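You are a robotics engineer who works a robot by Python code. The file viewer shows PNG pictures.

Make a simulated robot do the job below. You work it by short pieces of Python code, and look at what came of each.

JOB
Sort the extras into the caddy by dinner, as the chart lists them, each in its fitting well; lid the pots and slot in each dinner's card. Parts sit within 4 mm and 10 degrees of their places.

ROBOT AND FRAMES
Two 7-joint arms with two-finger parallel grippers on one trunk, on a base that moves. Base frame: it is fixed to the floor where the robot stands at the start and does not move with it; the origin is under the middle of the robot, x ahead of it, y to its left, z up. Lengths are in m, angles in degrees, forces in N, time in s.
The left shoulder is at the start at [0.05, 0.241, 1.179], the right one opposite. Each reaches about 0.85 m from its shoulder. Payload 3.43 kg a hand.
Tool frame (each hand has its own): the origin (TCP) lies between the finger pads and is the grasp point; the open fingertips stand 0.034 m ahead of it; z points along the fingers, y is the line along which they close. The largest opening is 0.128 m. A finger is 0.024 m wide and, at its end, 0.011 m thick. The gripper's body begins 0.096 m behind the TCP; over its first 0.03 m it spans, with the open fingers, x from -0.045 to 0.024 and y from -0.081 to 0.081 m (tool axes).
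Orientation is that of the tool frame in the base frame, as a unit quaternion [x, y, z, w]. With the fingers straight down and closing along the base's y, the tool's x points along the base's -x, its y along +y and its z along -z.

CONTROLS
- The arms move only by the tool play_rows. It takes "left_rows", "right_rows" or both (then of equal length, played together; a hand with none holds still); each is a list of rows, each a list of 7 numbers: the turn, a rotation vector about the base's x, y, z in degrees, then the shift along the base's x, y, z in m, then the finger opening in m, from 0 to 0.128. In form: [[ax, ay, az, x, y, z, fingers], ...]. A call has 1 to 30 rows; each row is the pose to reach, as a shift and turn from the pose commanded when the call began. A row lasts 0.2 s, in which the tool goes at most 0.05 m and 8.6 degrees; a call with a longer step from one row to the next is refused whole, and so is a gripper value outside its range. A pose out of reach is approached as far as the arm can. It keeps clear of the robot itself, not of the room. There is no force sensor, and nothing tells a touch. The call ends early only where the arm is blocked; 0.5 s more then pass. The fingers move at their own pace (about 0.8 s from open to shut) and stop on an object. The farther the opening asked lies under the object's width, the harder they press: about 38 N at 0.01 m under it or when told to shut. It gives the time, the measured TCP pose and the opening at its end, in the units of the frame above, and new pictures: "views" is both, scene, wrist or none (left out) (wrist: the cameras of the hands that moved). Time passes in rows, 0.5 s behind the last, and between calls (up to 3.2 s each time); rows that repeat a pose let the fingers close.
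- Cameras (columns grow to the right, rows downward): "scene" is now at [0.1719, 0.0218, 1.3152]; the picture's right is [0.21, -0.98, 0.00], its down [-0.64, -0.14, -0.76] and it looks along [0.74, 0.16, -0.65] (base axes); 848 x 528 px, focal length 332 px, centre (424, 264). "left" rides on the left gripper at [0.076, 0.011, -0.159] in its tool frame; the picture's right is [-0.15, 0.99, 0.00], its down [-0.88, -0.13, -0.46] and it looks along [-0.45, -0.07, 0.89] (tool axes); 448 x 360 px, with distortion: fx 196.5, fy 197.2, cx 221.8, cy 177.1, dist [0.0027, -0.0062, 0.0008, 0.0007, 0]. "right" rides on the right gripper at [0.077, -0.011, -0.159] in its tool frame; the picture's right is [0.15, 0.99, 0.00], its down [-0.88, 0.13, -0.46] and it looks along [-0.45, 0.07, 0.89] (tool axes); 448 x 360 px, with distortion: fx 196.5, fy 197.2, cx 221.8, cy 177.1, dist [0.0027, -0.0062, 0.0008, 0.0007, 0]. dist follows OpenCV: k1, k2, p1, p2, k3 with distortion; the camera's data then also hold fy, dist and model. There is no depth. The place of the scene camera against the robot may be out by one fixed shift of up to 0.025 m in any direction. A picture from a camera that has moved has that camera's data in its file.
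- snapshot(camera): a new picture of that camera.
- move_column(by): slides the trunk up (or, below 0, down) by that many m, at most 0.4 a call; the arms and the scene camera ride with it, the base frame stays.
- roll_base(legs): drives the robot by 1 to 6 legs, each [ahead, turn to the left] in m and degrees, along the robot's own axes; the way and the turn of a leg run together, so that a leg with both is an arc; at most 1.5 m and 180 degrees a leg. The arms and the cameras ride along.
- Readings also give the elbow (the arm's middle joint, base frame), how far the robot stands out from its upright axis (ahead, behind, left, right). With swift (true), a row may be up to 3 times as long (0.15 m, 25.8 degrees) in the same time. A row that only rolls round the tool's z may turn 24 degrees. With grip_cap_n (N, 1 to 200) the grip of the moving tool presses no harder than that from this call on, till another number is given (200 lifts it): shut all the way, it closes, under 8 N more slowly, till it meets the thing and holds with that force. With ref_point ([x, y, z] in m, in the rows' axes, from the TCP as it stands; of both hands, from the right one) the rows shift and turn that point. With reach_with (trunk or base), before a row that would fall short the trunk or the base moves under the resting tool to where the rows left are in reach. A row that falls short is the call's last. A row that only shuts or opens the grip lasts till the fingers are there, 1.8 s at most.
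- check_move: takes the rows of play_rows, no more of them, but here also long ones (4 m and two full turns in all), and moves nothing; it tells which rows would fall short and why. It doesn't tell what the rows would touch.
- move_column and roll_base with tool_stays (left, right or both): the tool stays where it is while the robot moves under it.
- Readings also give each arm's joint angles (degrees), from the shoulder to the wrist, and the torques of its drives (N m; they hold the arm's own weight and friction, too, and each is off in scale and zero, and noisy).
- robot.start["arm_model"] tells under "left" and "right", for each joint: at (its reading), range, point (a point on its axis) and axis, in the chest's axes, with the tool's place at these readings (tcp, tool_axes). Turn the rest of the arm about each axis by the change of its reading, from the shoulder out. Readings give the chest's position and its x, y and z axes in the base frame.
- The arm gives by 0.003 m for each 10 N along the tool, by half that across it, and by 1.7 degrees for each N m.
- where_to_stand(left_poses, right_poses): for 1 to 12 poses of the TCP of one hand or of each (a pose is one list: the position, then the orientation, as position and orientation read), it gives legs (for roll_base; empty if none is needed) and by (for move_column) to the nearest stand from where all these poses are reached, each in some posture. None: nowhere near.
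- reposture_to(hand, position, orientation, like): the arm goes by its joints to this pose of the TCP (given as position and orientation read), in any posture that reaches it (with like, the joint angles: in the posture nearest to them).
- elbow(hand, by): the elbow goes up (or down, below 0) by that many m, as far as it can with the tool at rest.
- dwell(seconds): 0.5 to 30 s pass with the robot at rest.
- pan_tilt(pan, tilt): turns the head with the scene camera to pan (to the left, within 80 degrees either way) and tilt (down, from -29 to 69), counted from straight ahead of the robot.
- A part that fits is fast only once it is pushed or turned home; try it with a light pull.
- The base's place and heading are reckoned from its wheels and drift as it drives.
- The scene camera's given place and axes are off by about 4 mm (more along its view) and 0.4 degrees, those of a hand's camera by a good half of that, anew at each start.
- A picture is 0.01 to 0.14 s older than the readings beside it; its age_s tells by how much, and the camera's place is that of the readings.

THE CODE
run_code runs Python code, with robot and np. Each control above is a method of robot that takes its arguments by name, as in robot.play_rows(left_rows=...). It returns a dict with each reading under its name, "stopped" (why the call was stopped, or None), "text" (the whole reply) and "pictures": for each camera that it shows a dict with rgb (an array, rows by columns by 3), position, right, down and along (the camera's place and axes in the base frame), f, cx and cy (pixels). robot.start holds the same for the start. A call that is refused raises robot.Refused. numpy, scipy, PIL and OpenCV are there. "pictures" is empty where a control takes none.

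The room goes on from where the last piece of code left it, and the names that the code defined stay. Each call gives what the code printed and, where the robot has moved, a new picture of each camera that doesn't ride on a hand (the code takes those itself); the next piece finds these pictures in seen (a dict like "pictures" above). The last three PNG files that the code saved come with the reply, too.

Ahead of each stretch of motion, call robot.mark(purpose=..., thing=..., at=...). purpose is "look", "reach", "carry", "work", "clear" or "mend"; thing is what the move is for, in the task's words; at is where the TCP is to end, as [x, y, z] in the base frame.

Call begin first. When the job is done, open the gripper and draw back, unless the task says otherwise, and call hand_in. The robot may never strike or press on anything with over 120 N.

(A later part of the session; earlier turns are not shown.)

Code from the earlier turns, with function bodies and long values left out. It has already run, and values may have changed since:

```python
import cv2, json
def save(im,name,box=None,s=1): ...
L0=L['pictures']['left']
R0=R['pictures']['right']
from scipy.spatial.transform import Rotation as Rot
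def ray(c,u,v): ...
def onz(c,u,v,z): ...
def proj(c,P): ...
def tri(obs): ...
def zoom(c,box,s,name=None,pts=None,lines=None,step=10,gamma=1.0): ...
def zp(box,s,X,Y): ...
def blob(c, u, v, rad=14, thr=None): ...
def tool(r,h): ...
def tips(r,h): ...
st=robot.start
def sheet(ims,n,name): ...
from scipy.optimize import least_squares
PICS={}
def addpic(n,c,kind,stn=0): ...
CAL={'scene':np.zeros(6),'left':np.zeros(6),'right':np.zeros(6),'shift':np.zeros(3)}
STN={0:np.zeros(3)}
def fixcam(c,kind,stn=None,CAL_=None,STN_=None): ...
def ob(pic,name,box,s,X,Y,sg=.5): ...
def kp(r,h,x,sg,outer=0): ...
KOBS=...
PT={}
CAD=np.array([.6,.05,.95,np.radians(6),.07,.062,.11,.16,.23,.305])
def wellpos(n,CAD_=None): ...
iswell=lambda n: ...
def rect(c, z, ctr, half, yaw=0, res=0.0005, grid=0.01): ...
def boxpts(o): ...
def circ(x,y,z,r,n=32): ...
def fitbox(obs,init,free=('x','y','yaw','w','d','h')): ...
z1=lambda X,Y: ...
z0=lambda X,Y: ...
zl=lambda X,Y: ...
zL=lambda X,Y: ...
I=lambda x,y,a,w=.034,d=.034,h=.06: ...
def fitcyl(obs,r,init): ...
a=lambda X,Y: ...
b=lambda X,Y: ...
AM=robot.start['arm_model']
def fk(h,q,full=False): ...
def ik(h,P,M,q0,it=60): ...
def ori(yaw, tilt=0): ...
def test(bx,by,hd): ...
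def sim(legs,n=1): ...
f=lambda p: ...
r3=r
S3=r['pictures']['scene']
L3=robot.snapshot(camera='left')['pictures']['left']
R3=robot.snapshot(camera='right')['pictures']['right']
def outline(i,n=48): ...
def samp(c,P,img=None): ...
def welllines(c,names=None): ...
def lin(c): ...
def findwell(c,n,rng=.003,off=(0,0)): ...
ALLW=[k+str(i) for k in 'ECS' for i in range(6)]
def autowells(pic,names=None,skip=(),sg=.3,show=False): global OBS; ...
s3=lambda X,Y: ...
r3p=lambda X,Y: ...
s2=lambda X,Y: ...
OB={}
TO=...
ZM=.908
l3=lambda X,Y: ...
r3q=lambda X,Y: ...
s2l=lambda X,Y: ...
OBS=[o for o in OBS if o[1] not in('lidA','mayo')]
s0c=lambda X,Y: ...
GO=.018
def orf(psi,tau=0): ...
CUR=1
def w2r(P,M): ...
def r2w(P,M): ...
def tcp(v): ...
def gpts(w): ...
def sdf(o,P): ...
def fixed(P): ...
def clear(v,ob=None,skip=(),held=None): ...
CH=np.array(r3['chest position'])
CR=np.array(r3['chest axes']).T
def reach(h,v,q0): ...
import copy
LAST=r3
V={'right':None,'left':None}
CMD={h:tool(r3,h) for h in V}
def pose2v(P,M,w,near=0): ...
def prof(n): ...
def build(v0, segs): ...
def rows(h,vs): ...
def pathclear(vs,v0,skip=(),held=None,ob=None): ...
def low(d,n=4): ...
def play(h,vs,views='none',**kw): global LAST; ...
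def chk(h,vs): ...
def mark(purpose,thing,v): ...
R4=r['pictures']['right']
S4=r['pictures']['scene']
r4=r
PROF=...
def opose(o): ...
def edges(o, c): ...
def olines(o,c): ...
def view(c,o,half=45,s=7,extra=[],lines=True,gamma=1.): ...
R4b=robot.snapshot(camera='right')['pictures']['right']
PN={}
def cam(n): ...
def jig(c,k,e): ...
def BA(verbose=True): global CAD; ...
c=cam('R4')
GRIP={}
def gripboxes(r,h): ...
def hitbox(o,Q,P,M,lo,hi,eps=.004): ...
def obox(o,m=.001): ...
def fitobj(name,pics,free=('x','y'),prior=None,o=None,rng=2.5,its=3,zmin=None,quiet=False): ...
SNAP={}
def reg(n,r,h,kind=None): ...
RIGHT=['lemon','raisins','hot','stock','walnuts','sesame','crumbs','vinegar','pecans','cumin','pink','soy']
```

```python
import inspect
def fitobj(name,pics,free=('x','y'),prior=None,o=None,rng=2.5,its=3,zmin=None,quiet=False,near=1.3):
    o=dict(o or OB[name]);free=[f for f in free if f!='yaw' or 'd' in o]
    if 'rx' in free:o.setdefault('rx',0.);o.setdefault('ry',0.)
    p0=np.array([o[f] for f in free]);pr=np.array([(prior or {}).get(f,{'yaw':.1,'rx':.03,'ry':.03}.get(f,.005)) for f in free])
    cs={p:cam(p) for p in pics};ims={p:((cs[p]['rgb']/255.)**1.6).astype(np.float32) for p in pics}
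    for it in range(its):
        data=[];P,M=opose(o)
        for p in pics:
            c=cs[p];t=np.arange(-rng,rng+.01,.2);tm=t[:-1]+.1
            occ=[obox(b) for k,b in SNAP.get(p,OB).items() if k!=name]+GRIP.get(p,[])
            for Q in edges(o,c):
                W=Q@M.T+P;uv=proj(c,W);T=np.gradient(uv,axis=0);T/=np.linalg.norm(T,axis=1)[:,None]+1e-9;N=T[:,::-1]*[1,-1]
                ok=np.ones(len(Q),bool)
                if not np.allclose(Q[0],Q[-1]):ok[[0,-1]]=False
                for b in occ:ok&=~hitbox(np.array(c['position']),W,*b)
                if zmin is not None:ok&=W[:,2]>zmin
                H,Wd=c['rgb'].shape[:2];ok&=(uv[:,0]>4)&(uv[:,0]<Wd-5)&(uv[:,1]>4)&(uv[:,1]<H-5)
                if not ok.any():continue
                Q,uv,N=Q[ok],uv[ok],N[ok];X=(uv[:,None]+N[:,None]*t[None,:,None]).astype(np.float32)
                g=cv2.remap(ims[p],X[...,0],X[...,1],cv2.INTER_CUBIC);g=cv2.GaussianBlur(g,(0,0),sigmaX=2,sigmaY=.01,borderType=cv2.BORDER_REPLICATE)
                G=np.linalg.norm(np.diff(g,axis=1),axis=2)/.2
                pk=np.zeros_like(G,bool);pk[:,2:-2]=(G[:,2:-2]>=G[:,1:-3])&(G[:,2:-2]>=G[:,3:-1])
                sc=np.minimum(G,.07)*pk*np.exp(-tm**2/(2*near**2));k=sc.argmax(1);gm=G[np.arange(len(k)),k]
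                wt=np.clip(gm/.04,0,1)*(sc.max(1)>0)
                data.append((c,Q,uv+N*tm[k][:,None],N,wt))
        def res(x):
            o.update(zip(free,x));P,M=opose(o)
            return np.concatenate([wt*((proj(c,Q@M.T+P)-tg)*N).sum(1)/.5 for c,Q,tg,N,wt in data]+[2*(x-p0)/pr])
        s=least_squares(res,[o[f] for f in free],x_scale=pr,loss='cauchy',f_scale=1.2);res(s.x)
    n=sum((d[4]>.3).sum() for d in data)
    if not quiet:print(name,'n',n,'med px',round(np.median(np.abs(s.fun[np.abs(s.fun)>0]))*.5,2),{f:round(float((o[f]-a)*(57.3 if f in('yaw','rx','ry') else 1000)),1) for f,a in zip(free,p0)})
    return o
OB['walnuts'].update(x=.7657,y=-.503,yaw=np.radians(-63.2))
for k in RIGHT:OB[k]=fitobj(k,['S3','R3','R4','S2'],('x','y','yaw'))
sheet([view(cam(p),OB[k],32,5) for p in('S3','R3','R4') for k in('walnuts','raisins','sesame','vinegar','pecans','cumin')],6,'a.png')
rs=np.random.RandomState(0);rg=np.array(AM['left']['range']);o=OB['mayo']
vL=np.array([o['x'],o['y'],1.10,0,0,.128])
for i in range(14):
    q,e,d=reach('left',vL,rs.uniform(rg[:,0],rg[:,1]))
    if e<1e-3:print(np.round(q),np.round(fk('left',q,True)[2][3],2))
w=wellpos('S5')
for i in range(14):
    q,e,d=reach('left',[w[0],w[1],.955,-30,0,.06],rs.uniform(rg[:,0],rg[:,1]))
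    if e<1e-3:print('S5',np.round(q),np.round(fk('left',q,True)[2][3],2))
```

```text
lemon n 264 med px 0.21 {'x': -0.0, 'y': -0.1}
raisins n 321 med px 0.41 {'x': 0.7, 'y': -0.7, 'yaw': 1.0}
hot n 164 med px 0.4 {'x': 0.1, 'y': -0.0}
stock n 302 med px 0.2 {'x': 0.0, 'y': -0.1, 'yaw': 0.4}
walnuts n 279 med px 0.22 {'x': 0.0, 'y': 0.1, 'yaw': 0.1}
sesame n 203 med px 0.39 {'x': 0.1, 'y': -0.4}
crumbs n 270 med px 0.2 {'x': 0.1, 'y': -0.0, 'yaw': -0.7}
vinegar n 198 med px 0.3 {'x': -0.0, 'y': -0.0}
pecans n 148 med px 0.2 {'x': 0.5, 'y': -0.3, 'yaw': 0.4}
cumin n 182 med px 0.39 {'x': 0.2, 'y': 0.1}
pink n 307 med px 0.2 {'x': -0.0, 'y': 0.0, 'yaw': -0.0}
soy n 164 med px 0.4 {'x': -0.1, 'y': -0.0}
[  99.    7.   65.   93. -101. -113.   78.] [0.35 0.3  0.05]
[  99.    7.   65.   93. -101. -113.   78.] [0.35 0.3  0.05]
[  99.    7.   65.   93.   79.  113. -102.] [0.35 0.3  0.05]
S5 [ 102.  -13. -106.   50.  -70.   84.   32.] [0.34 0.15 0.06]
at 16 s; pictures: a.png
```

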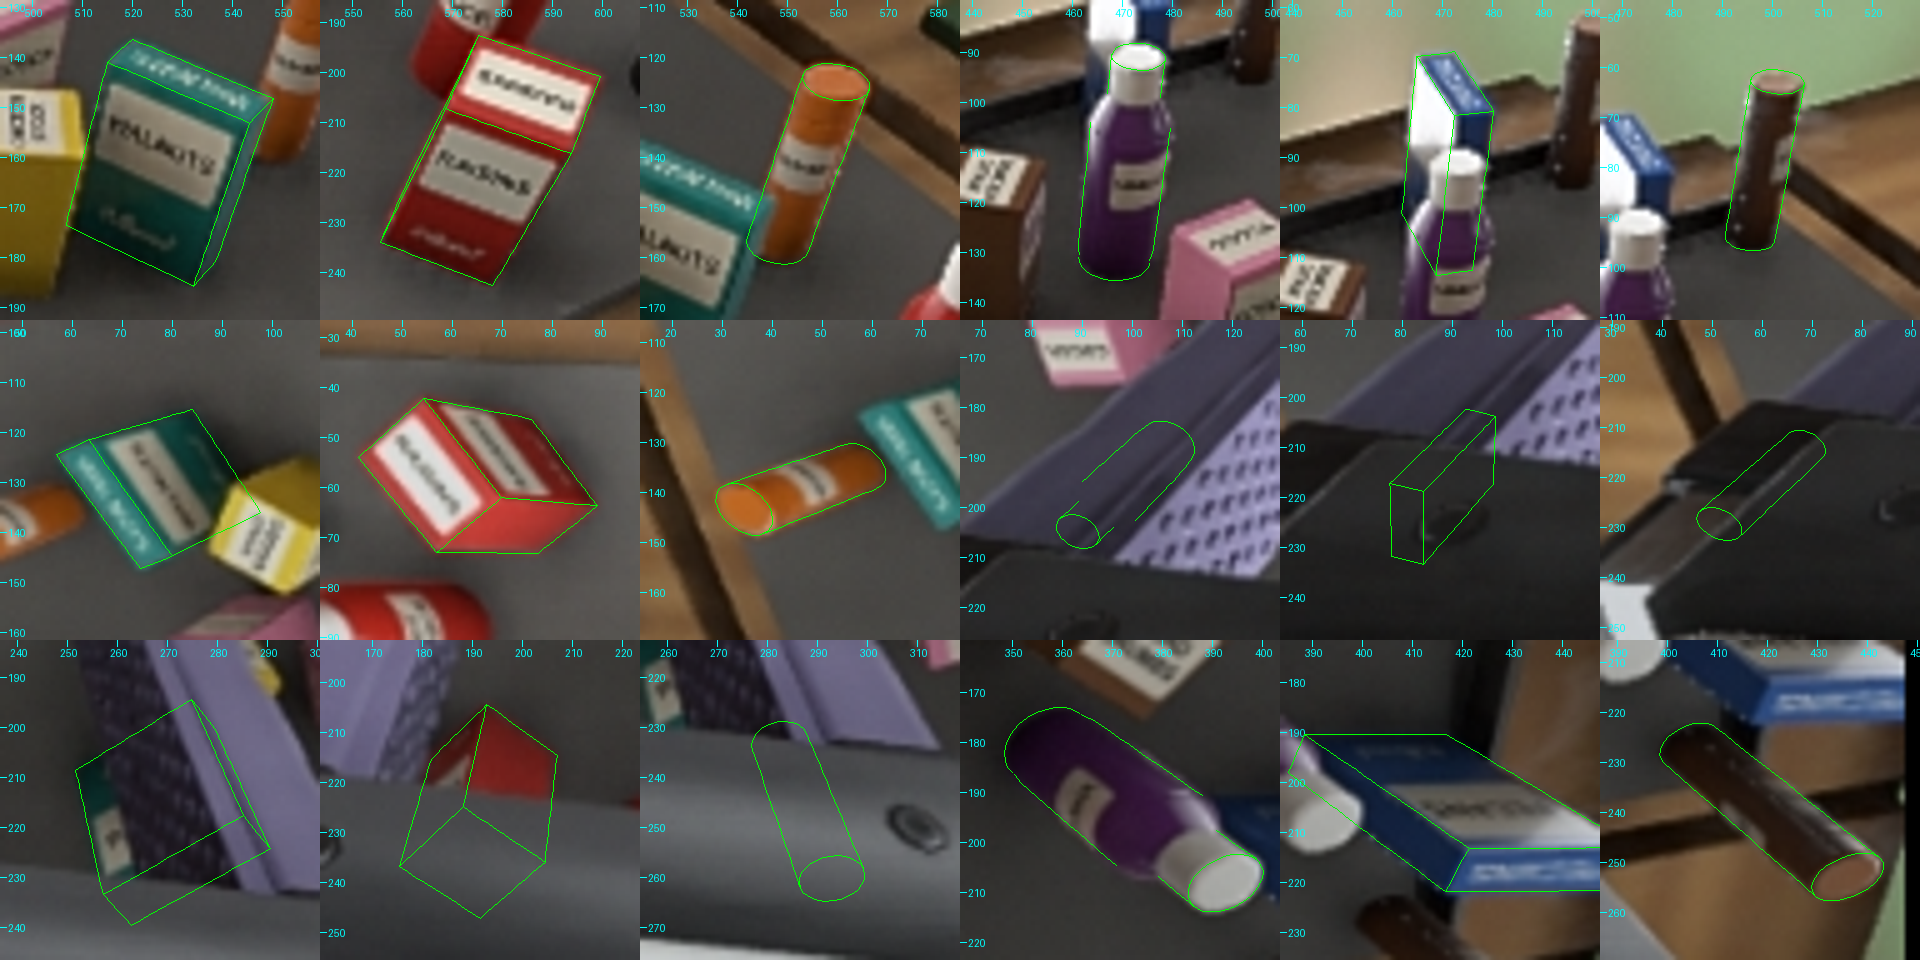

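```python
w=wellpos('S5')
seq=[[.62,.3,1.12,-90,0,.128],[.591,.428,1.05,0,0,.07],[.591,.428,.955,0,0,.07],[.591,.428,1.05,0,0,.07],[.68,.1,1.05,-20,0,.07],[w[0],w[1]+.08,1.05,-30,0,.07]]
print(chk('left',seq))
print(chk('left',seq[:2]+[[.925,.414,1.05,5,28,.07],[.925,.414,.975,5,28,.07]]))
q0=np.array(LAST['left_joint angles'])
for seed in([95,50,-88,100,-88,90,30],[60,70,-55,105,-88,90,30],[30,85,-30,105,-88,90,30]):
    q,e,d=reach('left',vL,seed);print(np.round(q),e)
    print(np.array([CH+CR@fk('left',q0+(q-q0)*t)[0] for t in np.linspace(0,1,7)]).round(2).tolist())
```

```text
left hand would fall short: row 2, 3, 4, 5, 6 (row 2: joint 6, 7 at its end (1 is at the shoulder); short by 0.092 m and 168.0 degrees; another posture of the arm reaches the last pose; with reach_with the robot looks for a place from which the rows are in reach)
left hand would fall short: row 2, 3, 4 (row 2: joint 6, 7 at its end (1 is at the shoulder); short by 0.092 m and 168.0 degrees; another posture of the arm reaches the last pose; with reach_with the robot looks for a place from which the rows are in reach)
[ 95.  92. -60.  93. -88. 113.   3.] 0.07581905710509974
[[0.64, 0.15, 1.15], [0.64, 0.25, 1.18], [0.62, 0.32, 1.19], [0.61, 0.38, 1.17], [0.6, 0.41, 1.15], [0.62, 0.42, 1.13], [0.64, 0.42, 1.13]]
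[ 42. 102. -18.  93. -79. 113.   2.] 0.00018755840250752156
[[0.64, 0.15, 1.15], [0.65, 0.22, 1.17], [0.64, 0.28, 1.17], [0.63, 0.33, 1.17], [0.61, 0.37, 1.16], [0.6, 0.41, 1.14], [0.59, 0.43, 1.12]]
[ 32. 110. -17.  93. -72. 105.  -1.] 3.5874319846808024e-05
[[0.64, 0.15, 1.15], [0.65, 0.21, 1.16], [0.65, 0.27, 1.17], [0.64, 0.32, 1.17], [0.62, 0.36, 1.16], [0.61, 0.4, 1.14], [0.59, 0.43, 1.12]]
at 16 s; pictures: scene
```

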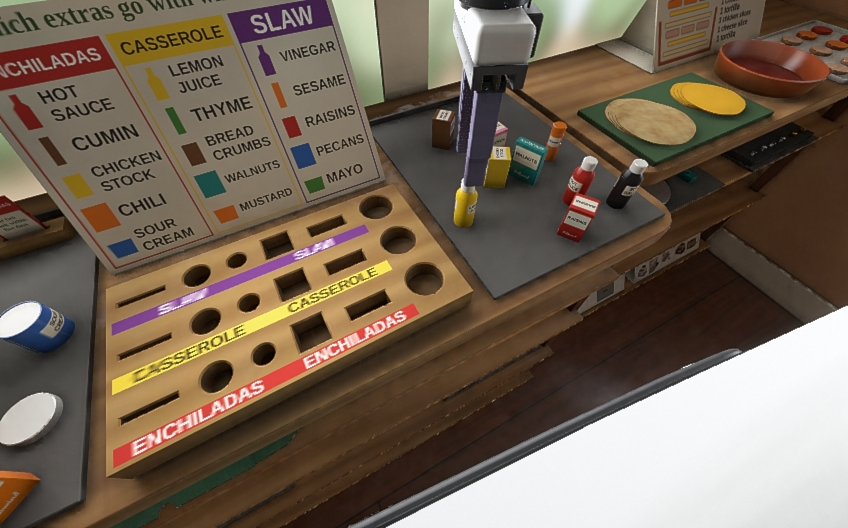

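```python
o=OB['mustard'];vL=np.array([o['x'],o['y'],1.07,-10,0,.128])
for seed in([110,45,-100,80,-75,90,10],[100,50,-90,80,-80,90,10]):
    q,e,d=reach('left',vL,seed);print(np.round(q),e,d)
    for t in np.linspace(0,1,9):
        P,M,pts,ax=fk('left',q0+(q-q0)*t,True);print('  ',np.round(CH+CR@P,3),np.round(CR@M[:,2],2),'elbow',np.round(CH+CR@pts[3],2))
```

```text
[ 115.   55. -104.   62.  -81.  102.   -2.] 6.0426702538945706e-05 0.5432106513076062
   [0.643 0.154 1.15 ] [-0.  0. -1.] elbow [0.4  0.34 1.38]
   [0.653 0.246 1.167] [ 0.11 -0.09 -0.99] elbow [0.35 0.37 1.34]
   [0.651 0.317 1.151] [ 0.18 -0.2  -0.96] elbow [0.32 0.4  1.29]
   [0.655 0.356 1.111] [ 0.2  -0.31 -0.93] elbow [0.32 0.41 1.24]
   [0.675 0.362 1.065] [ 0.18 -0.41 -0.9 ] elbow [0.35 0.42 1.19]
   [0.707 0.344 1.03 ] [ 0.11 -0.44 -0.89] elbow [0.39 0.41 1.17]
   [0.743 0.322 1.019] [ 0.03 -0.39 -0.92] elbow [0.44 0.4  1.17]
   [0.778 0.313 1.036] [-0.01 -0.24 -0.97] elbow [0.49 0.38 1.2 ]
   [0.805 0.327 1.088] [ 0.  0. -1.] elbow [0.51 0.35 1.26]
[109.  56. -93.  62. -87. 106.  -2.] 3.274481563299411e-05 0.5432106513076062
   [0.643 0.154 1.15 ] [-0.  0. -1.] elbow [0.4  0.34 1.38]
   [0.655 0.245 1.169] [ 0.11 -0.08 -0.99] elbow [0.35 0.37 1.35]
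   [0.652 0.319 1.157] [ 0.18 -0.17 -0.97] elbow [0.32 0.4  1.3 ]
   [0.655 0.362 1.12 ] [ 0.21 -0.27 -0.94] elbow [0.32 0.41 1.24]
   [0.673 0.373 1.075] [ 0.19 -0.35 -0.92] elbow [0.35 0.42 1.2 ]
   [0.703 0.361 1.04 ] [ 0.13 -0.39 -0.91] elbow [0.39 0.42 1.17]
   [0.74  0.339 1.027] [ 0.05 -0.35 -0.93] elbow [0.44 0.4  1.17]
   [0.776 0.324 1.041] [ 0.   -0.22 -0.98] elbow [0.48 0.38 1.19]
   [0.805 0.327 1.088] [ 0.  0. -1.] elbow [0.52 0.35 1.24]
at 16 s; pictures: none, as the robot has not moved
```

```python
vL=np.array([o['x'],o['y'],1.13,-10,12,.128]);q,e,d=reach('left',vL,[105,50,-100,80,-78,95,10]);print(np.round(q),e,d)
zs=[]
for t in np.linspace(0,1,21):
    P,M=fk('left',q0+(q-q0)*t);Q=gpts(.128)@(CR@M).T+CH+CR@P;zs.append((Q[:,2].min(),fixed(Q)['chart']))
print(np.min(zs,0))
assert e<1e-3 and np.min(zs,0)[0]>1.005 and np.min(zs,0)[1]>.04
P,M=w2r(*tcp(vL));mark('reach','mustard',vL)
r=robot.reposture_to(hand='left',position=P.tolist(),orientation=Rot.from_matrix(M).as_quat().tolist(),like=q.tolist());LAST=r
print(r['text']);CMD['left']=(P,M);V['left']=vL;print((tool(r,'left')[0]-P)*1000)
r['pictures']['left']=robot.snapshot(camera='left')['pictures']['left'];reg('L5',r,'left');save(cam('L5'),'l.png',s=2.5)
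def grasp(h,name,thing,gz,cap=20,views='both'):
    o=OB[name];v=V[h].copy();v[:3]=o['x'],o['y'],gz
    vs=build(V[h],[(v,.02,0)]);cl=pathclear(vs,V[h],[name]);print('clear',low(cl));assert min(cl.values())>.002
    v2=v.copy();v2[5]=0
    mark('reach',thing,v);return play(h,np.vstack([vs,v,v2]),views,grip_cap_n=cap)
r=grasp('right','lemon','lemon juice',.959);reg('R6',r,'right');reg('S6',r,'right','scene')
sheet([view(cam(p),OB['lemon'],50,7) for p in('R6','S6')],2,'a.png')
```

```text
[120.  62. -96.  71. -84. 102.   1.] 4.990101407783718e-05 0.5207543892892432
[1.0346 0.1603]
clock: 20.7
left_position: [0.8008, 0.3286, 1.1473]
left_orientation: [0.991, -0.087, 0.105, 0.011]
left_width: 0.1281
left_joint angles: [117.0, 62.2, -92.3, 70.4, -85.1, 102.4, 1.0]
left_joint torques: [10.21, -5.78, 6.0, -0.08, -0.04, -0.22, 0.04]
left_elbow: [0.4831, 0.3705, 1.2532]
right_position: [0.7155, -0.3603, 1.0466]
right_orientation: [0.819, 0.573, 0.0, -0.003]
right_width: 0.0518
right_joint angles: [120.6, 43.9, -111.7, 101.1, -68.5, 86.4, -19.6]
right_joint torques: [11.64, -1.98, 6.52, -2.35, 0.12, 0.05, 0.0]
right_elbow: [0.5113, -0.5806, 1.2943]
trunk travel left (down, up): [-0.35, 0.051]
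robot x, y, heading: [0.2663, -0.1243, -2.0]
stands out: [0.576, 0.28, 0.564, 0.513]
chest position: [0.2692, -0.1271, 1.1796]
chest axes: [[0.9993, -0.0363, 0.0], [0.0363, 0.9993, -0.0001], [0.0, 0.0001, 1.0]]
head pan, tilt: [-21.9, 54.0]
[-0.4485  0.5776 -0.3067]
clear [('mat', 35.0), ('caddy', 42.8), ('stock', 51.1), ('walnuts', 104.3)]
right 8 rows; err mm [-0.3  0.7 -0.6] deg [0.28 0.2  0.08] w 0.0286 q [ 113.   45. -114.  104.  -76.   79.  -18.] chest [0.2692, -0.1273, 1.1796]
at 24 s; pictures: scene, l.png, a.png
```

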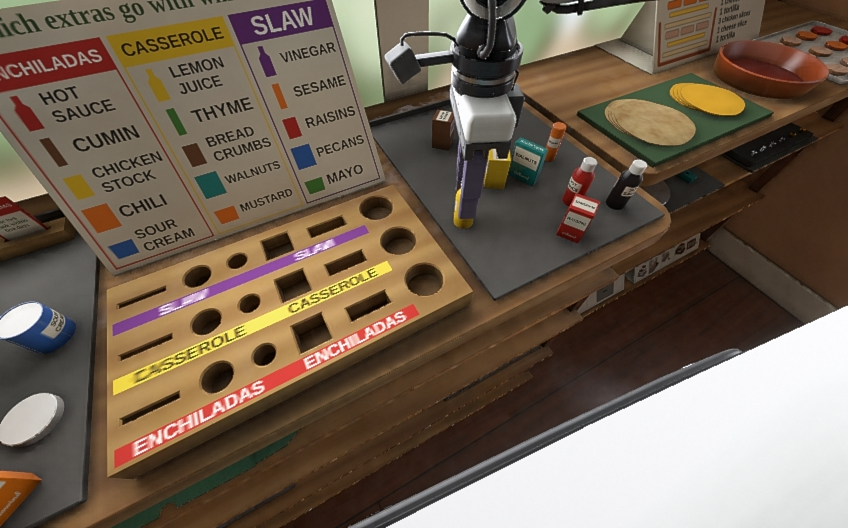

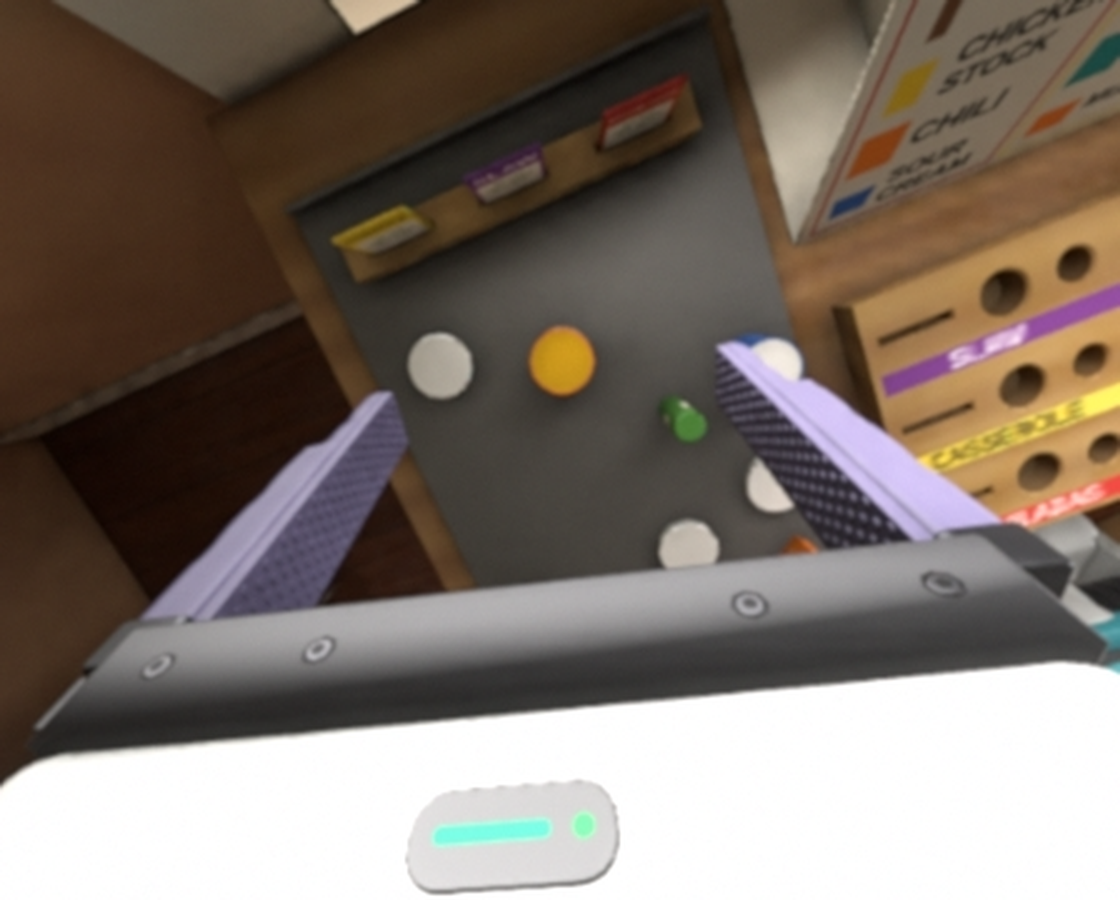

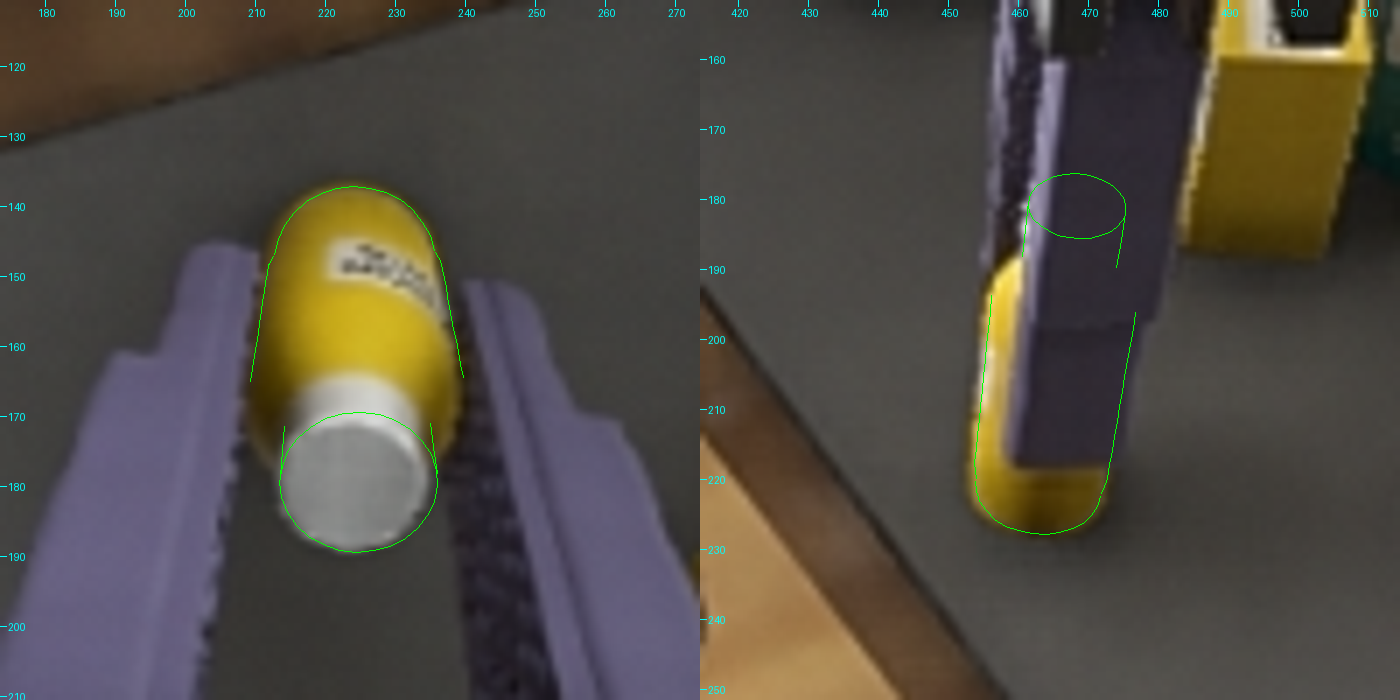

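```python
HELD={}
def surf(o):
    if 'd' in o:
        g=np.array([[a,b,c] for a in np.linspace(-.5,.5,5) for b in np.linspace(-.5,.5,7) for c in(0,.25,.5,1)]);return g*[o['d'],o['w'],o['h']]
    return np.vstack([circ(0,0,z,o['r'],16) for z in(0,o['h']/3,o['h']*.7)])
def hold(h,name,r,pic=None):
    P,M=r2w(*tool(r,h));Po,Mo=opose(OB[name])
    if pic is not None and pic in PN:
        c0=fixcam(*PICS[pic]);c1=cam(pic);A0=np.array([c0['right'],c0['down'],c0['along']]).T;A1=np.array([c1['right'],c1['down'],c1['along']]).T
        Po=A0@A1.T@(Po-c1['position'])+c0['position'];Mo=A0@A1.T@Mo
    HELD[h]=(name,M.T@(Po-P),M.T@Mo)
def heldpts(h):
    n,p,m=HELD[h];return surf(OB[n])@m.T+p
def sethel(h,P,M):
    n,p,m=HELD[h];Po=P+M@p;Mo=M@m;z=Mo[:,2];rv=np.cross([0,0,1],z);Mz=Rot.from_rotvec(-rv).as_matrix()@Mo
    OB[n].update(x=Po[0],y=Po[1],z=Po[2],yaw=np.arctan2(Mz[1,0],Mz[0,0]),rx=rv[0],ry=rv[1])
def placev(h,P,psi,tau=None):
    # hand pose that puts the held part's foot at P
    n,p,m=HELD[h];v=V[h].copy();v[3]=psi
    if tau is not None:v[4]=tau
    M=orf(v[3],v[4]);v[:3]=np.array(P)-M@p+GO*M[:,2];return v
def bestpath(h,pts,speeds,skip,held=None,margin=.008,ign=('mat',)):
    best=None
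    for o1,o2 in sorted([(a,b) for a in range(0,6) for b in range(0,5)],key=lambda t:-t[0]-t[1]):
        ovs=[0,o1,o2] if len(pts)==3 else [0,o1]
        vs=build(V[h],list(zip(pts,speeds,ovs)))
        try:rr=np.array([[0]*6+[0]]+rows(h,vs))
        except Exception:continue
        if np.linalg.norm(np.diff(rr[:,3:6],axis=0),axis=1).max()>.047:continue
        cl=pathclear(vs,V[h],skip,held);ends=[clear(x,None,skip,held) for x in(V[h],vs[-1])]
        ok=all(cl[k]>=min(margin,ends[0][k]-.0015,ends[1][k]-.0015) for k in cl)
        if ok:return vs,cl
    raise RuntimeError('no path '+str(low(cl)))
def carry(h,thing,well,psi,zc,hov=.009,via=None):
    n=HELD[h][0];w=wellpos(well);vh=placev(h,[w[0],w[1],w[2]+hov],psi)
    a=V[h].copy();a[2]+=zc-OB[n]['z'];b=vh.copy();b[2]=a[2]
    vs,cl=bestpath(h,[a,b,vh],[.03,.042,.022],[n],heldpts(h),margin=.012);print('clear',low(cl),len(vs));t=chk(h,vs);assert 'every row' in t,t
    mark('carry',thing,placev(h,[w[0],w[1],ZM],psi));r=play(h,vs,'both');sethel(h,*r2w(*tool(r,h)));return r
def findwell(c,n,rng=.003,occ=()):
    P,N=outline(int(n[1]));a=CAD[3];R2=np.array([[np.cos(a),-np.sin(a)],[np.sin(a),np.cos(a)]])
    P=P@R2.T;N=N@R2.T;w=wellpos(n);d=np.zeros(3);im=lin(c);ok=np.ones(len(P),bool);H,Wd=im.shape[:2]
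    for m in(-.003,.004):
        W=np.c_[w[:2]+P+N*m,np.full(len(P),w[2])];uv=proj(c,W);ok&=(uv[:,0]>2)&(uv[:,0]<Wd-3)&(uv[:,1]>2)&(uv[:,1]<H-3)&((W-c['position'])@c['along']>.05)
        for b in occ:ok&=~hitbox(np.array(c['position']),W,*b)
    if ok.mean()<.8:return None
    P,N=P[ok],N[ok];t=np.arange(-rng,rng+1e-6,.0002)
    for it in range(2):
        Q=w[:2]+d[:2]+P[:,None]+N[:,None]*t[None,:,None];Q=np.concatenate([Q,np.full((*Q.shape[:2],1),w[2])],-1)
        g=samp(c,Q,im)[...,0];g=cv2.GaussianBlur(g,(0,0),sigmaX=2.5,sigmaY=.01);G=np.diff(g,axis=1)
        k=G.argmax(1);e=t[k]+.0001;wt=np.clip(G.max(1)/np.median(G.max(1)),0,1)*(k>0)*(k<len(t)-2)
        s=least_squares(lambda p:wt*(N@p[:2]+p[2]-e),np.zeros(3),loss='soft_l1',f_scale=.0003);d[:2]+=s.x[:2]
    return w+d,s.x[2],np.sqrt(np.mean(s.fun**2))
FULL=set()
def wellfix(pic):
    global OBS
    PN.pop(pic,None);c=cam(pic);occ=[obox(b,.002) for b in SNAP[pic].values()]+GRIP[pic];ob_=[]
    for n in ALLW:
        if n in FULL:continue
        f=findwell(c,n,occ=occ)
        if f and f[2]<.0008 and abs(f[1])<.0015:ob_.append((n,proj(c,f[0])[0],f[0]-wellpos(n)))
    OBS=[o for o in OBS if not(o[0]==pic and iswell(o[1]))]
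    if not ob_:print(pic,'no wells');return
    k=PICS[pic][1];sg=np.array([.0007]*3+[np.radians(.12)]*3)
    s=least_squares(lambda e:np.concatenate([(proj(jig(c,k,e),wellpos(n))[0]-uv)/.5 for n,uv,_ in ob_]+[e/sg]),np.zeros(6),x_scale=sg,loss='soft_l1')
    PN[pic]=s.x;print(pic,len(ob_),'wells, mean offset',np.round(np.mean([o[2] for o in ob_],0)[:2]*1000,1))
    OBS+=[(pic,n,*uv,.5) for n,uv,_ in ob_]
NP=[6]
def look(h,r):
    NP[0]+=1;a,b='%s%d'%(h[0].upper(),NP[0]),'S%d'%NP[0];reg(a,r,h);reg(b,r,h,'scene');wellfix(a);wellfix(b);return a,b
def lineup(h,r,well,free=('x','y','yaw')):
    n=HELD[h][0];a,b=look(h,r);w=wellpos(well)
    for p in(a,b):
        try:o=fitobj(n,[p],free,prior={'x':.002,'y':.002,'yaw':.03})
        except Exception as e:print(p,e)
    OB[n]=fitobj(n,[a,b],free,prior={'x':.002,'y':.002,'yaw':.03});o=OB[n]
    print('foot - well mm',np.round((np.array([o['x'],o['y'],o['z']])-w)*1000,1),'yaw',round((np.degrees(o['yaw']-CAD[3])+45)%90-45,1),'tilt',np.round(np.degrees([o['rx'],o['ry']]),1))
    sheet([view(cam(p),o,45,7,extra=welllines(cam(p),[well]),lines=True) for p in(a,b)]+[zoom(cam(a),(112,65,336,290),2.8)],3,'a.png')
OB['lemon']=fitobj('lemon',['R6']);hold('right','lemon',r,'R6');print(HELD['right'][1])
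r=carry('right','lemon juice','C1',70,.965);lineup('right',r,'C1')
```

```text
lemon n 56 med px 0.2 {'x': -0.8, 'y': 0.4}
[-0.0007 -0.      0.0684]
clear [('caddy', 8.9), ('mat', 9.9), ('stock', 75.5), ('walnuts', 123.9)] 11
right 11 rows; err mm [-1.2  0.2 -2.6] deg [-0.    0.    0.08] w 0.0286 q [ 112.  -15. -104.   68.  -63.   81.    6.] chest [0.2689, -0.1265, 1.1774]
R7 6 wells, mean offset [-0.4  1.4]
S7 15 wells, mean offset [0.  0.8]
lemon n 52 med px 0.32 {'x': 0.0, 'y': -0.6}
lemon n 44 med px 0.22 {'x': 0.6, 'y': 0.1}
lemon n 97 med px 0.4 {'x': 0.1, 'y': -0.4}
foot - well mm [-1.1 -0.2  6.4] yaw -5.4 tilt [-0.3 -0.2]
at 26 s; pictures: scene, a.png
```

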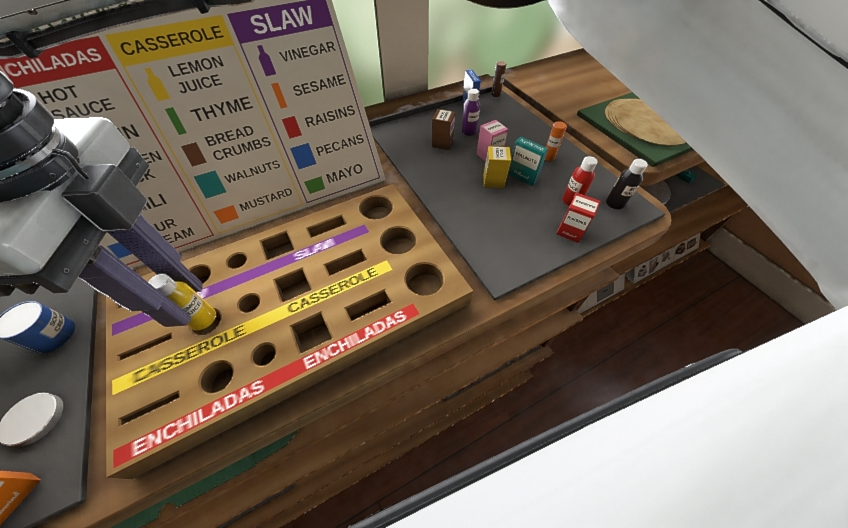

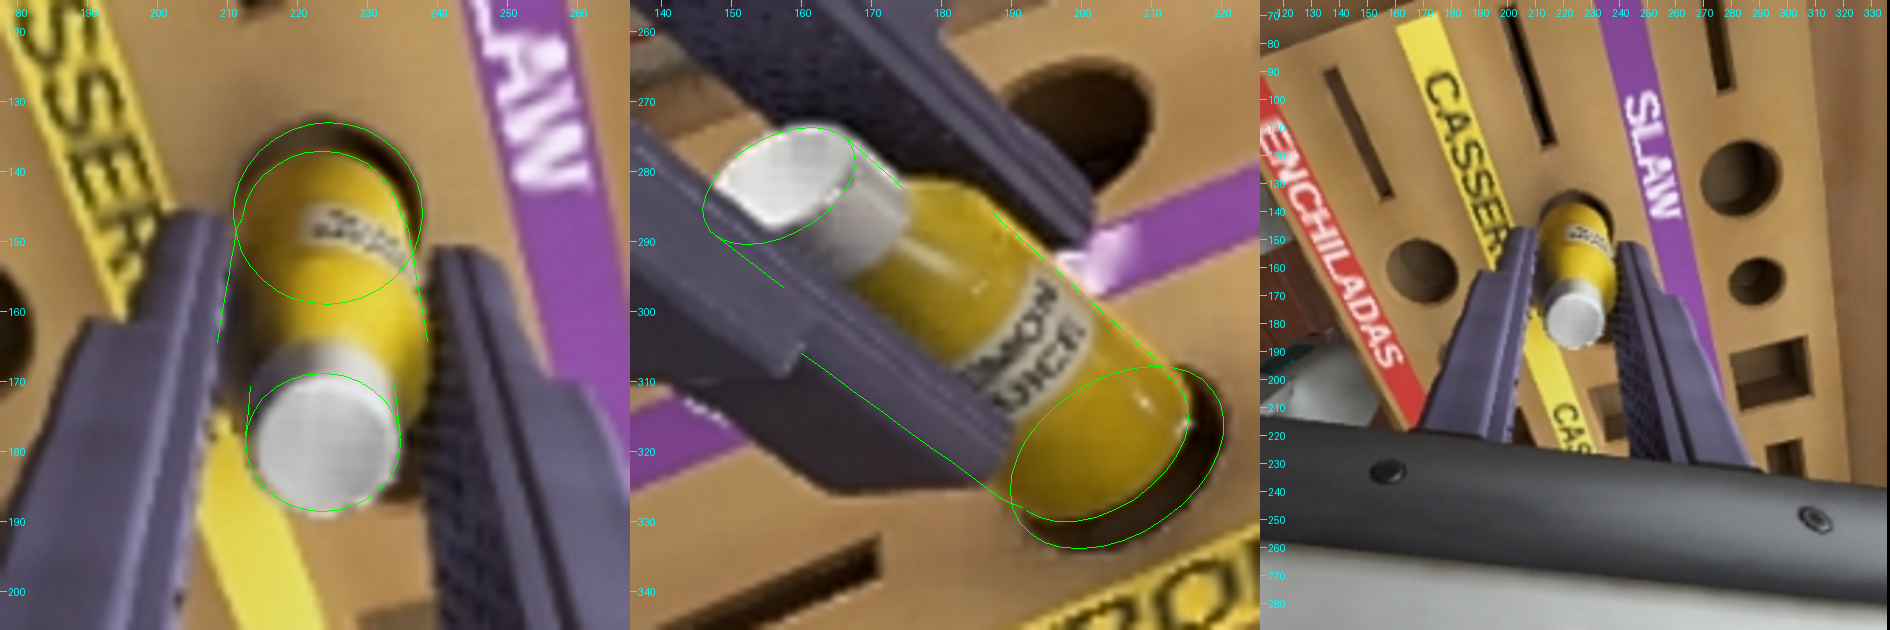

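```python
def fresh(h,r):
    # new pictures at rest; the tool pose is taken from the hand camera's place
    c=robot.snapshot(camera=h)['pictures'][h];s=robot.snapshot(camera='scene')['pictures']['scene']
    A=np.array([c['right'],c['down'],c['along']]).T;U,_,Vt=np.linalg.svd(A);A=U@Vt
    p,m=HC[h];M=A@m.T;P=c['position']-M@p
    d=dict(r);d['pictures']={h:c,'scene':s};d[h+'_position']=P;d[h+'_orientation']=Rot.from_matrix(M).as_quat();return d
HC={}
for h,lst in dict(left=[(st,L0),(r3,L3)],right=[(st,R0),(r3,R3),(r4,R4),(r,r['pictures']['right'])]).items():
    ps=[];ms=[]
    for rr,c in lst:
        P,M=tool(rr,h);A=np.array([c['right'],c['down'],c['along']]).T;ps.append(M.T@(c['position']-P));ms.append(M.T@A)
    print(h,np.array(ps));HC[h]=(np.mean(ps,0),Rot.from_matrix(np.array(ms)).mean().as_matrix())
r2=fresh('right',r);print((r2['right_position']-CMD['right'][0])*1000,r2['pictures']['scene']['position'],r['pictures']['scene']['position'])
sethel('right',*r2w(*tool(r2,'right')));lineup('right',r2,'C1')
```

```text
left [[ 0.0758  0.0123 -0.1603]
 [ 0.0761  0.011  -0.1594]]
right [[ 0.0766 -0.0101 -0.159 ]
 [ 0.0763 -0.0101 -0.1592]
 [ 0.076  -0.0126 -0.1604]
 [ 0.0771 -0.0116 -0.1605]]
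[-1.5881  0.9527 -1.8392] [ 0.4195 -0.1665  1.2928] [ 0.4195 -0.1665  1.2928]
R8 6 wells, mean offset [-0.4  1.5]
S8 15 wells, mean offset [0.  0.8]
lemon n 61 med px 0.27 {'x': 0.5, 'y': -1.1}
lemon n 45 med px 0.24 {'x': 0.5, 'y': -0.7}
lemon n 107 med px 0.3 {'x': 0.5, 'y': -1.0}
foot - well mm [-1.1 -0.   7.2] yaw -5.4 tilt [-0.3 -0.2]
at 26 s; pictures: a.png
```

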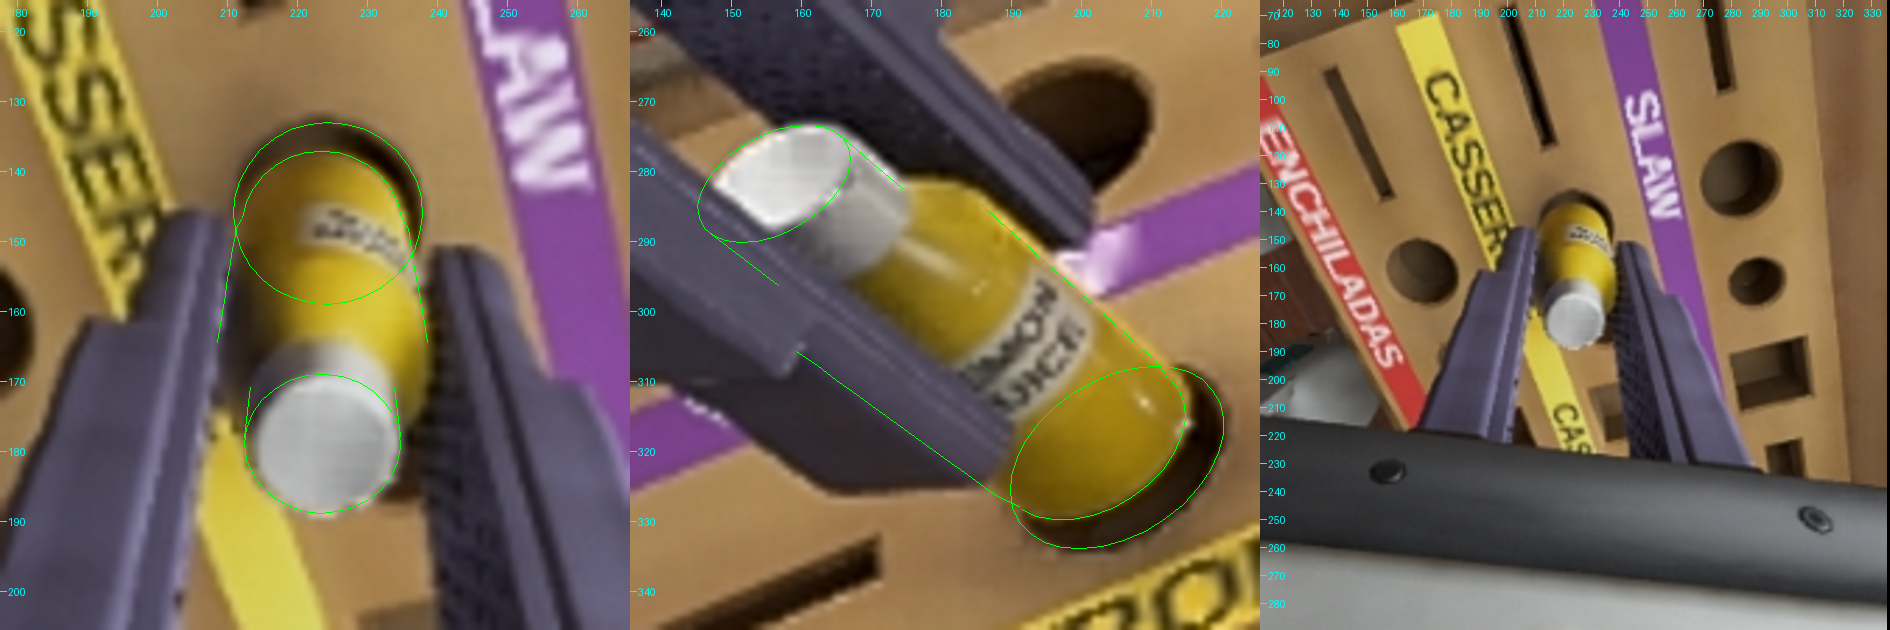

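```python
HCS={'left':[],'right':[]}
for h,lst in dict(left=[(st,L0),(r3,L3)],right=[(st,R0),(r3,R3),(r4,R4),(r,r['pictures']['right'])]).items():
    for rr,c in lst:HCS[h].append((tool(rr,h),c))
NOM={'left':np.array([.0762,.0111,-.1594]),'right':np.array([.0766,-.0111,-.1594])}
def rawtool(r,h):return np.array(r[h+'_position']),Rot.from_quat(r[h+'_orientation']).as_matrix()
def tool(r,h):
    c=r.get('pictures',{}).get(h)
    if c is None:return rawtool(r,h)
    A=np.array([c['right'],c['down'],c['along']]).T;U,_,Vt=np.linalg.svd(A);M=U@Vt@HC[h][1].T
    return np.array(c['position'])-M@NOM[h],M
def insert(h,thing,well,zf=.9085,open_=None,dyaw=0,views='both'):
    n=HELD[h][0];o=OB[n];w=wellpos(well);d=np.array([w[0]-o['x'],w[1]-o['y'],zf-o['z']]);assert np.hypot(*d[:2])<.005
    a=V[h].copy();a[:2]+=d[:2];a[3]+=dyaw;a[2]-=.002;b=a.copy();b[2]=V[h][2]+d[2]
    vs=np.vstack([a,build(a,[(b,.011,0)])])
    if open_:
        c=b.copy();c[5]=open_;vs=np.vstack([vs,b,c])
    mark('carry',thing,b);r=play(h,vs,views)
    o.update(x=w[0],y=w[1],z=zf,rx=0,ry=0,yaw=o['yaw']+np.radians(dyaw));FULL.add(well);return r
def seated(h,r,name,free=('x','y','z','yaw')):
    a,b=look(h,r);w=np.array([OB[name]['x'],OB[name]['y']]);o=fitobj(name,[a,b],free,zmin=CAD[2]+.002,prior={'x':.002,'y':.002,'z':.004})
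    print('z',round(o['z'],4))
    sheet([view(cam(p),OB[name],45,7) for p in(a,b)]+[zoom(cam(a),(112,65,336,290),2.8)],3,'a.png')
r=insert('right','lemon juice','C1');seated('right',r,'lemon');print(r['right_joint torques'],r2['right_joint torques'])
```

```text
right 6 rows; err mm [ 0.4  0.4 -0. ] deg [-0.03 -0.06  0.13] w 0.0286 q [ 109.  -16. -106.   68.  -65.   78.    7.] chest [0.2689, -0.1265, 1.1774]
R9 6 wells, mean offset [1.5 0.4]
S9 15 wells, mean offset [0.  0.6]
lemon n 61 med px 0.36 {'x': 0.1, 'y': 0.2, 'z': 0.6}
z 0.9091
[12.09, 3.3, 5.47, -2.22, 0.09, -0.1, 0.02] [12.54, 4.05, 5.6, -3.21, 0.18, -0.05, -0.03]
at 28 s; pictures: scene, a.png
```

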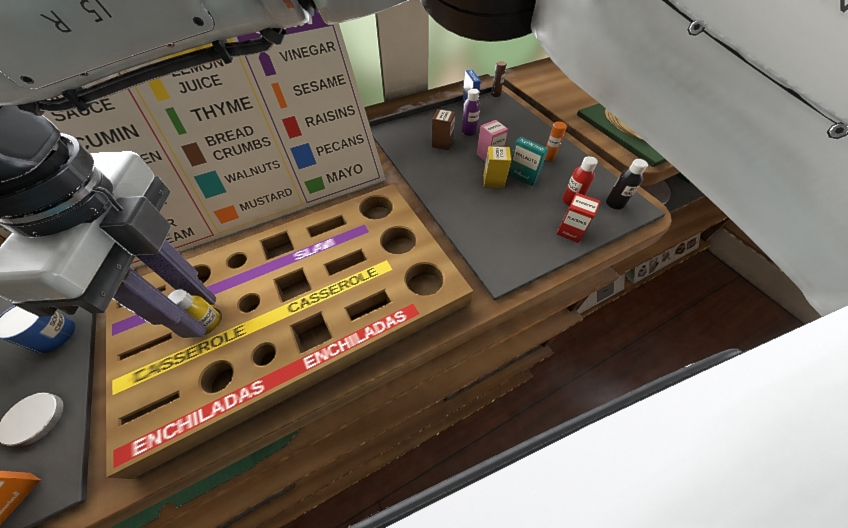

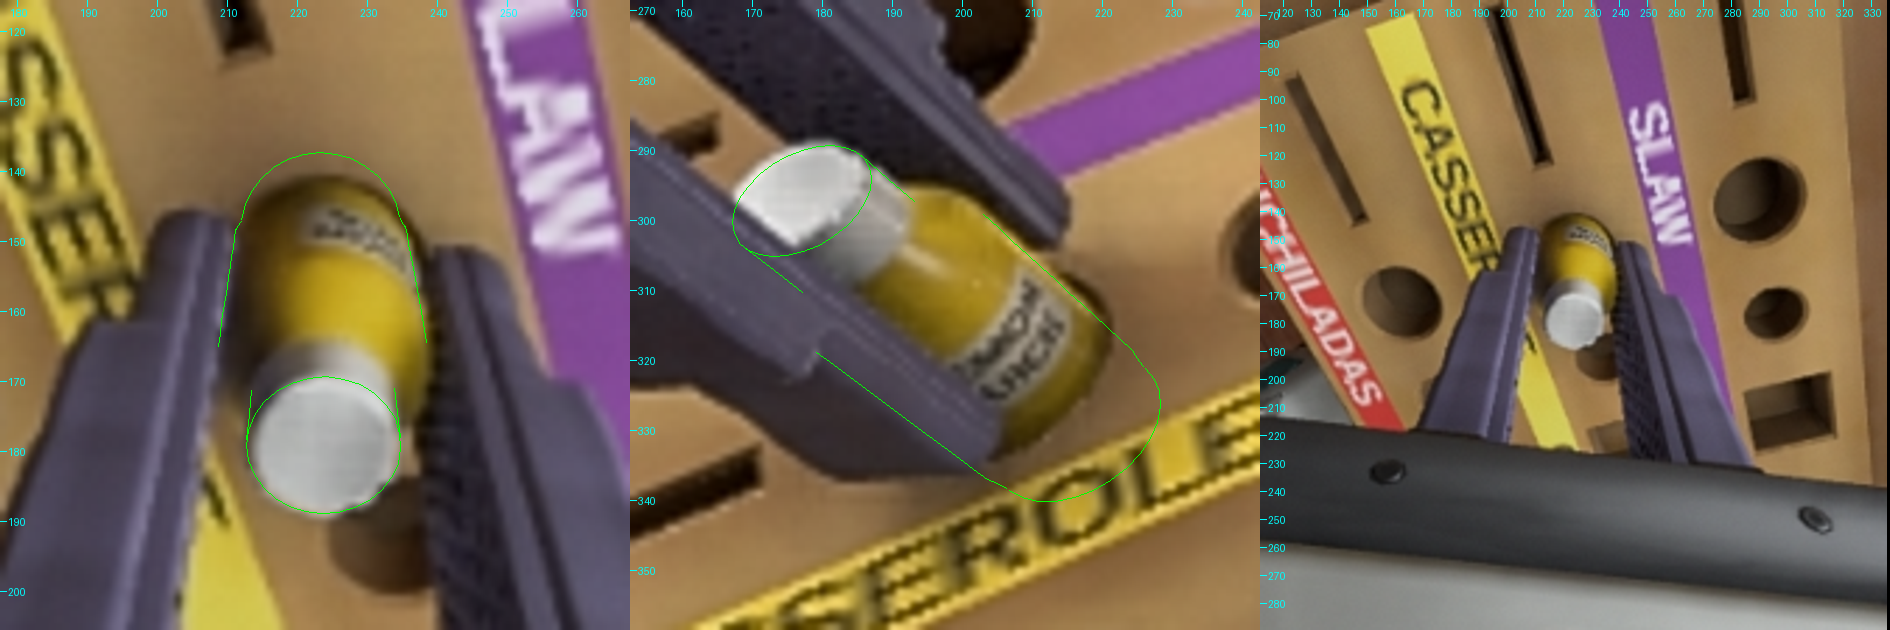

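```python
ERR={'right':[[-.5,.3,-1.2],[-.3,.7,-.6],[-1.2,.2,-2.6],[-1.6,.95,-1.8],[.4,.4,0]],'left':[[-.45,.58,-.3],[0,0,0],[0,0,0]]}
camtool=tool
def tool(r,h):return r['est'][h] if h in r.get('est',{}) else camtool(r,h)
def play(h,vs,views='none',free=True,**kw):
    global LAST
    r=robot.play_rows(**{h+'_rows':rows(h,vs)},views=views,**kw);LAST=r
    if r['stopped']:
        print('STOPPED',r['stopped']);CMD[h]=tool(r,h);V[h]=pose2v(*r2w(*CMD[h]),vs[-1][5],vs[-1][3]);raise RuntimeError(r['text'])
    CMD[h]=w2r(*tcp(vs[-1]));V[h]=np.array(vs[-1]);Pc,M=camtool(r,h);Pm=(Pc+rawtool(r,h)[0])/2
    e=(Pm-CMD[h][0])*1000;a=np.degrees(Rot.from_matrix(M@CMD[h][1].T).as_rotvec());b=np.mean(ERR[h],0)
    ok=free and np.abs(e-b).max()<2.5
    if ok:ERR[h].append(e);P=CMD[h][0]+(b+.3*(e-b))/1000
    else:P=Pm
    r['est']={h:(P,M)}
    if h in r['pictures']:r['pictures'][h]['position']=np.array(r['pictures'][h]['position'])+P-Pc
    print(h,len(vs),'rows; err',np.round(e,1),'deg',np.round(a,1),'w',r[h+'_width'],'q',np.round(r[h+'_joint angles']),'zc',r['chest position'][2],'' if ok else 'OFF')
    return r
def lagged(vs,v0):
    out=[];x=np.array(v0,float)
    for v in np.vstack([vs,vs[-1],vs[-1]]):x=x+.65*(v-x);out.append(x)
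    return np.array(out)
def bestpath(h,pts,speeds,skip,held=None,margin=.008,tail=0):
    for o1,o2 in sorted([(a,b) for a in range(0,6 if len(pts)==3 else 1) for b in range(0,6)],key=lambda t:(-t[0]-t[1],abs(t[0]-t[1]))):
        vs=build(V[h],list(zip(pts,speeds,[0,o1,o2] if len(pts)==3 else [0,o2])))
        if len(vs)+tail>30:continue
        rr=np.array([[0]*7]+rows(h,vs))
        if np.linalg.norm(np.diff(rr[:,3:6],axis=0),axis=1).max()>.047:continue
        ends=[clear(x,None,skip,held) for x in(V[h],vs[-1])];ok=True
        for path in(vs,lagged(vs,V[h])):
            cl=pathclear(path,V[h],skip,held)
            ok=all(cl[k]>=min(margin,ends[0][k]-.0015,ends[1][k]-.0015) for k in cl)
            if not ok:break
        if ok:return vs,cl
    raise RuntimeError('no path '+str(low(cl)))
def bias(h):return np.mean(ERR[h],0)/1000
def release(h,thing,w,up=.05,back=0):
    n=HELD.pop(h)[0];a=V[h].copy();a[5]=w;b=a.copy();b[2]+=up
    b[:2]-=back*np.array([np.cos(np.radians(a[3])),np.sin(np.radians(a[3]))])
    vs=np.vstack([a,build(a,[(b,.025,0)])]);cl=pathclear(vs[1:],a);print('clear',low(cl));assert min(cl.values())>.002
    mark('clear',thing,b);return play(h,vs,'both')
def fetch(h,name,thing,gz,psi,tau,w,zt=1.03,cap=20,dry=False):
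    o=OB[name];v=np.array([o['x'],o['y'],gz,psi,tau,w]);v[:3]-=bias(h)
    p=v.copy();p[2]=max(zt,V[h][2]) if zt>1.02 else zt
    if V[h][2]<zt-.005:a=V[h].copy();a[2]=zt;pts,sp=[a,p,v],[.03,.042,.02]
    else:pts,sp=[p,v],[.042,.02]
    vs,cl=bestpath(h,pts,sp,[],margin=.014,tail=2);print('clear',low(cl),len(vs));assert min(cl.values())>.003
    c=v.copy();c[5]=0;vs=np.vstack([vs,v,c]);t=chk(h,vs);assert 'every row' in t,t
    if dry:return
    mark('reach',thing,v);r=play(h,vs,'both',grip_cap_n=cap)
    a,b=look(h,r)
    # the pads centre the part across the grip
    P,M=r2w(*tool(r,h));y=M[:,1]*[1,1,0];y/=np.linalg.norm(y);G=P+GO*M[:,2];d=((G-[o['x'],o['y'],0])@y)*y
    o['x']+=d[0];o['y']+=d[1]
    if 'd' in o:
        da=(np.arctan2(y[1],y[0])-o['yaw']+np.pi/4)%(np.pi/2)-np.pi/4;o['yaw']+=da
    OB[name]=fitobj(name,[a],('x','y'),prior={'x':.002,'y':.002});hold(h,name,r,a)
    print('pushed',np.round(d[:2]*1000,1),'foot in tool',HELD[h][1])
    sheet([view(cam(p),OB[name],45,7) for p in(a,b)],2,'b.png');return r
r=release('right','lemon juice',.044,.065);seated('right',r,'lemon')
r=fetch('right','raisins','raisins',.957,np.degrees(OB['raisins']['yaw'])+90,0,.054)
```

```text
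clear [('lemon', 6.0), ('caddy', 14.0), ('mat', 39.7), ('chart', 129.8)]
right 5 rows; err [ 0.2  0.5 -1.9] deg [ 0.1 -0.1  0. ] w 0.0438 q [ 114.  -15. -101.   65.  -62.   85.    5.] zc 1.1773 
R10 5 wells, mean offset [-0.   0.9]
S10 15 wells, mean offset [0.1 0.7]
lemon n 86 med px 0.38 {'x': 0.3, 'y': -0.1, 'z': 0.5}
z 0.909
clear [('hot', 6.4), ('raisins', 8.6), ('lemon', 21.5), ('mat', 34.9)] 18
right 20 rows; err [-1.1  0.9 -2.9] deg [ 0.  -0.1 -0. ] w 0.0331 q [ 124.   76. -122.  119.  -83.   87.    2.] zc 1.1821 
R11 no wells
S11 16 wells, mean offset [-0.1  0.8]
raisins n 59 med px 0.24 {'x': -0.0, 'y': 0.1}
pushed [-0.1  0.1] foot in tool [-0.     -0.0002  0.0665]
at 35 s; pictures: scene, a.png, b.png
```

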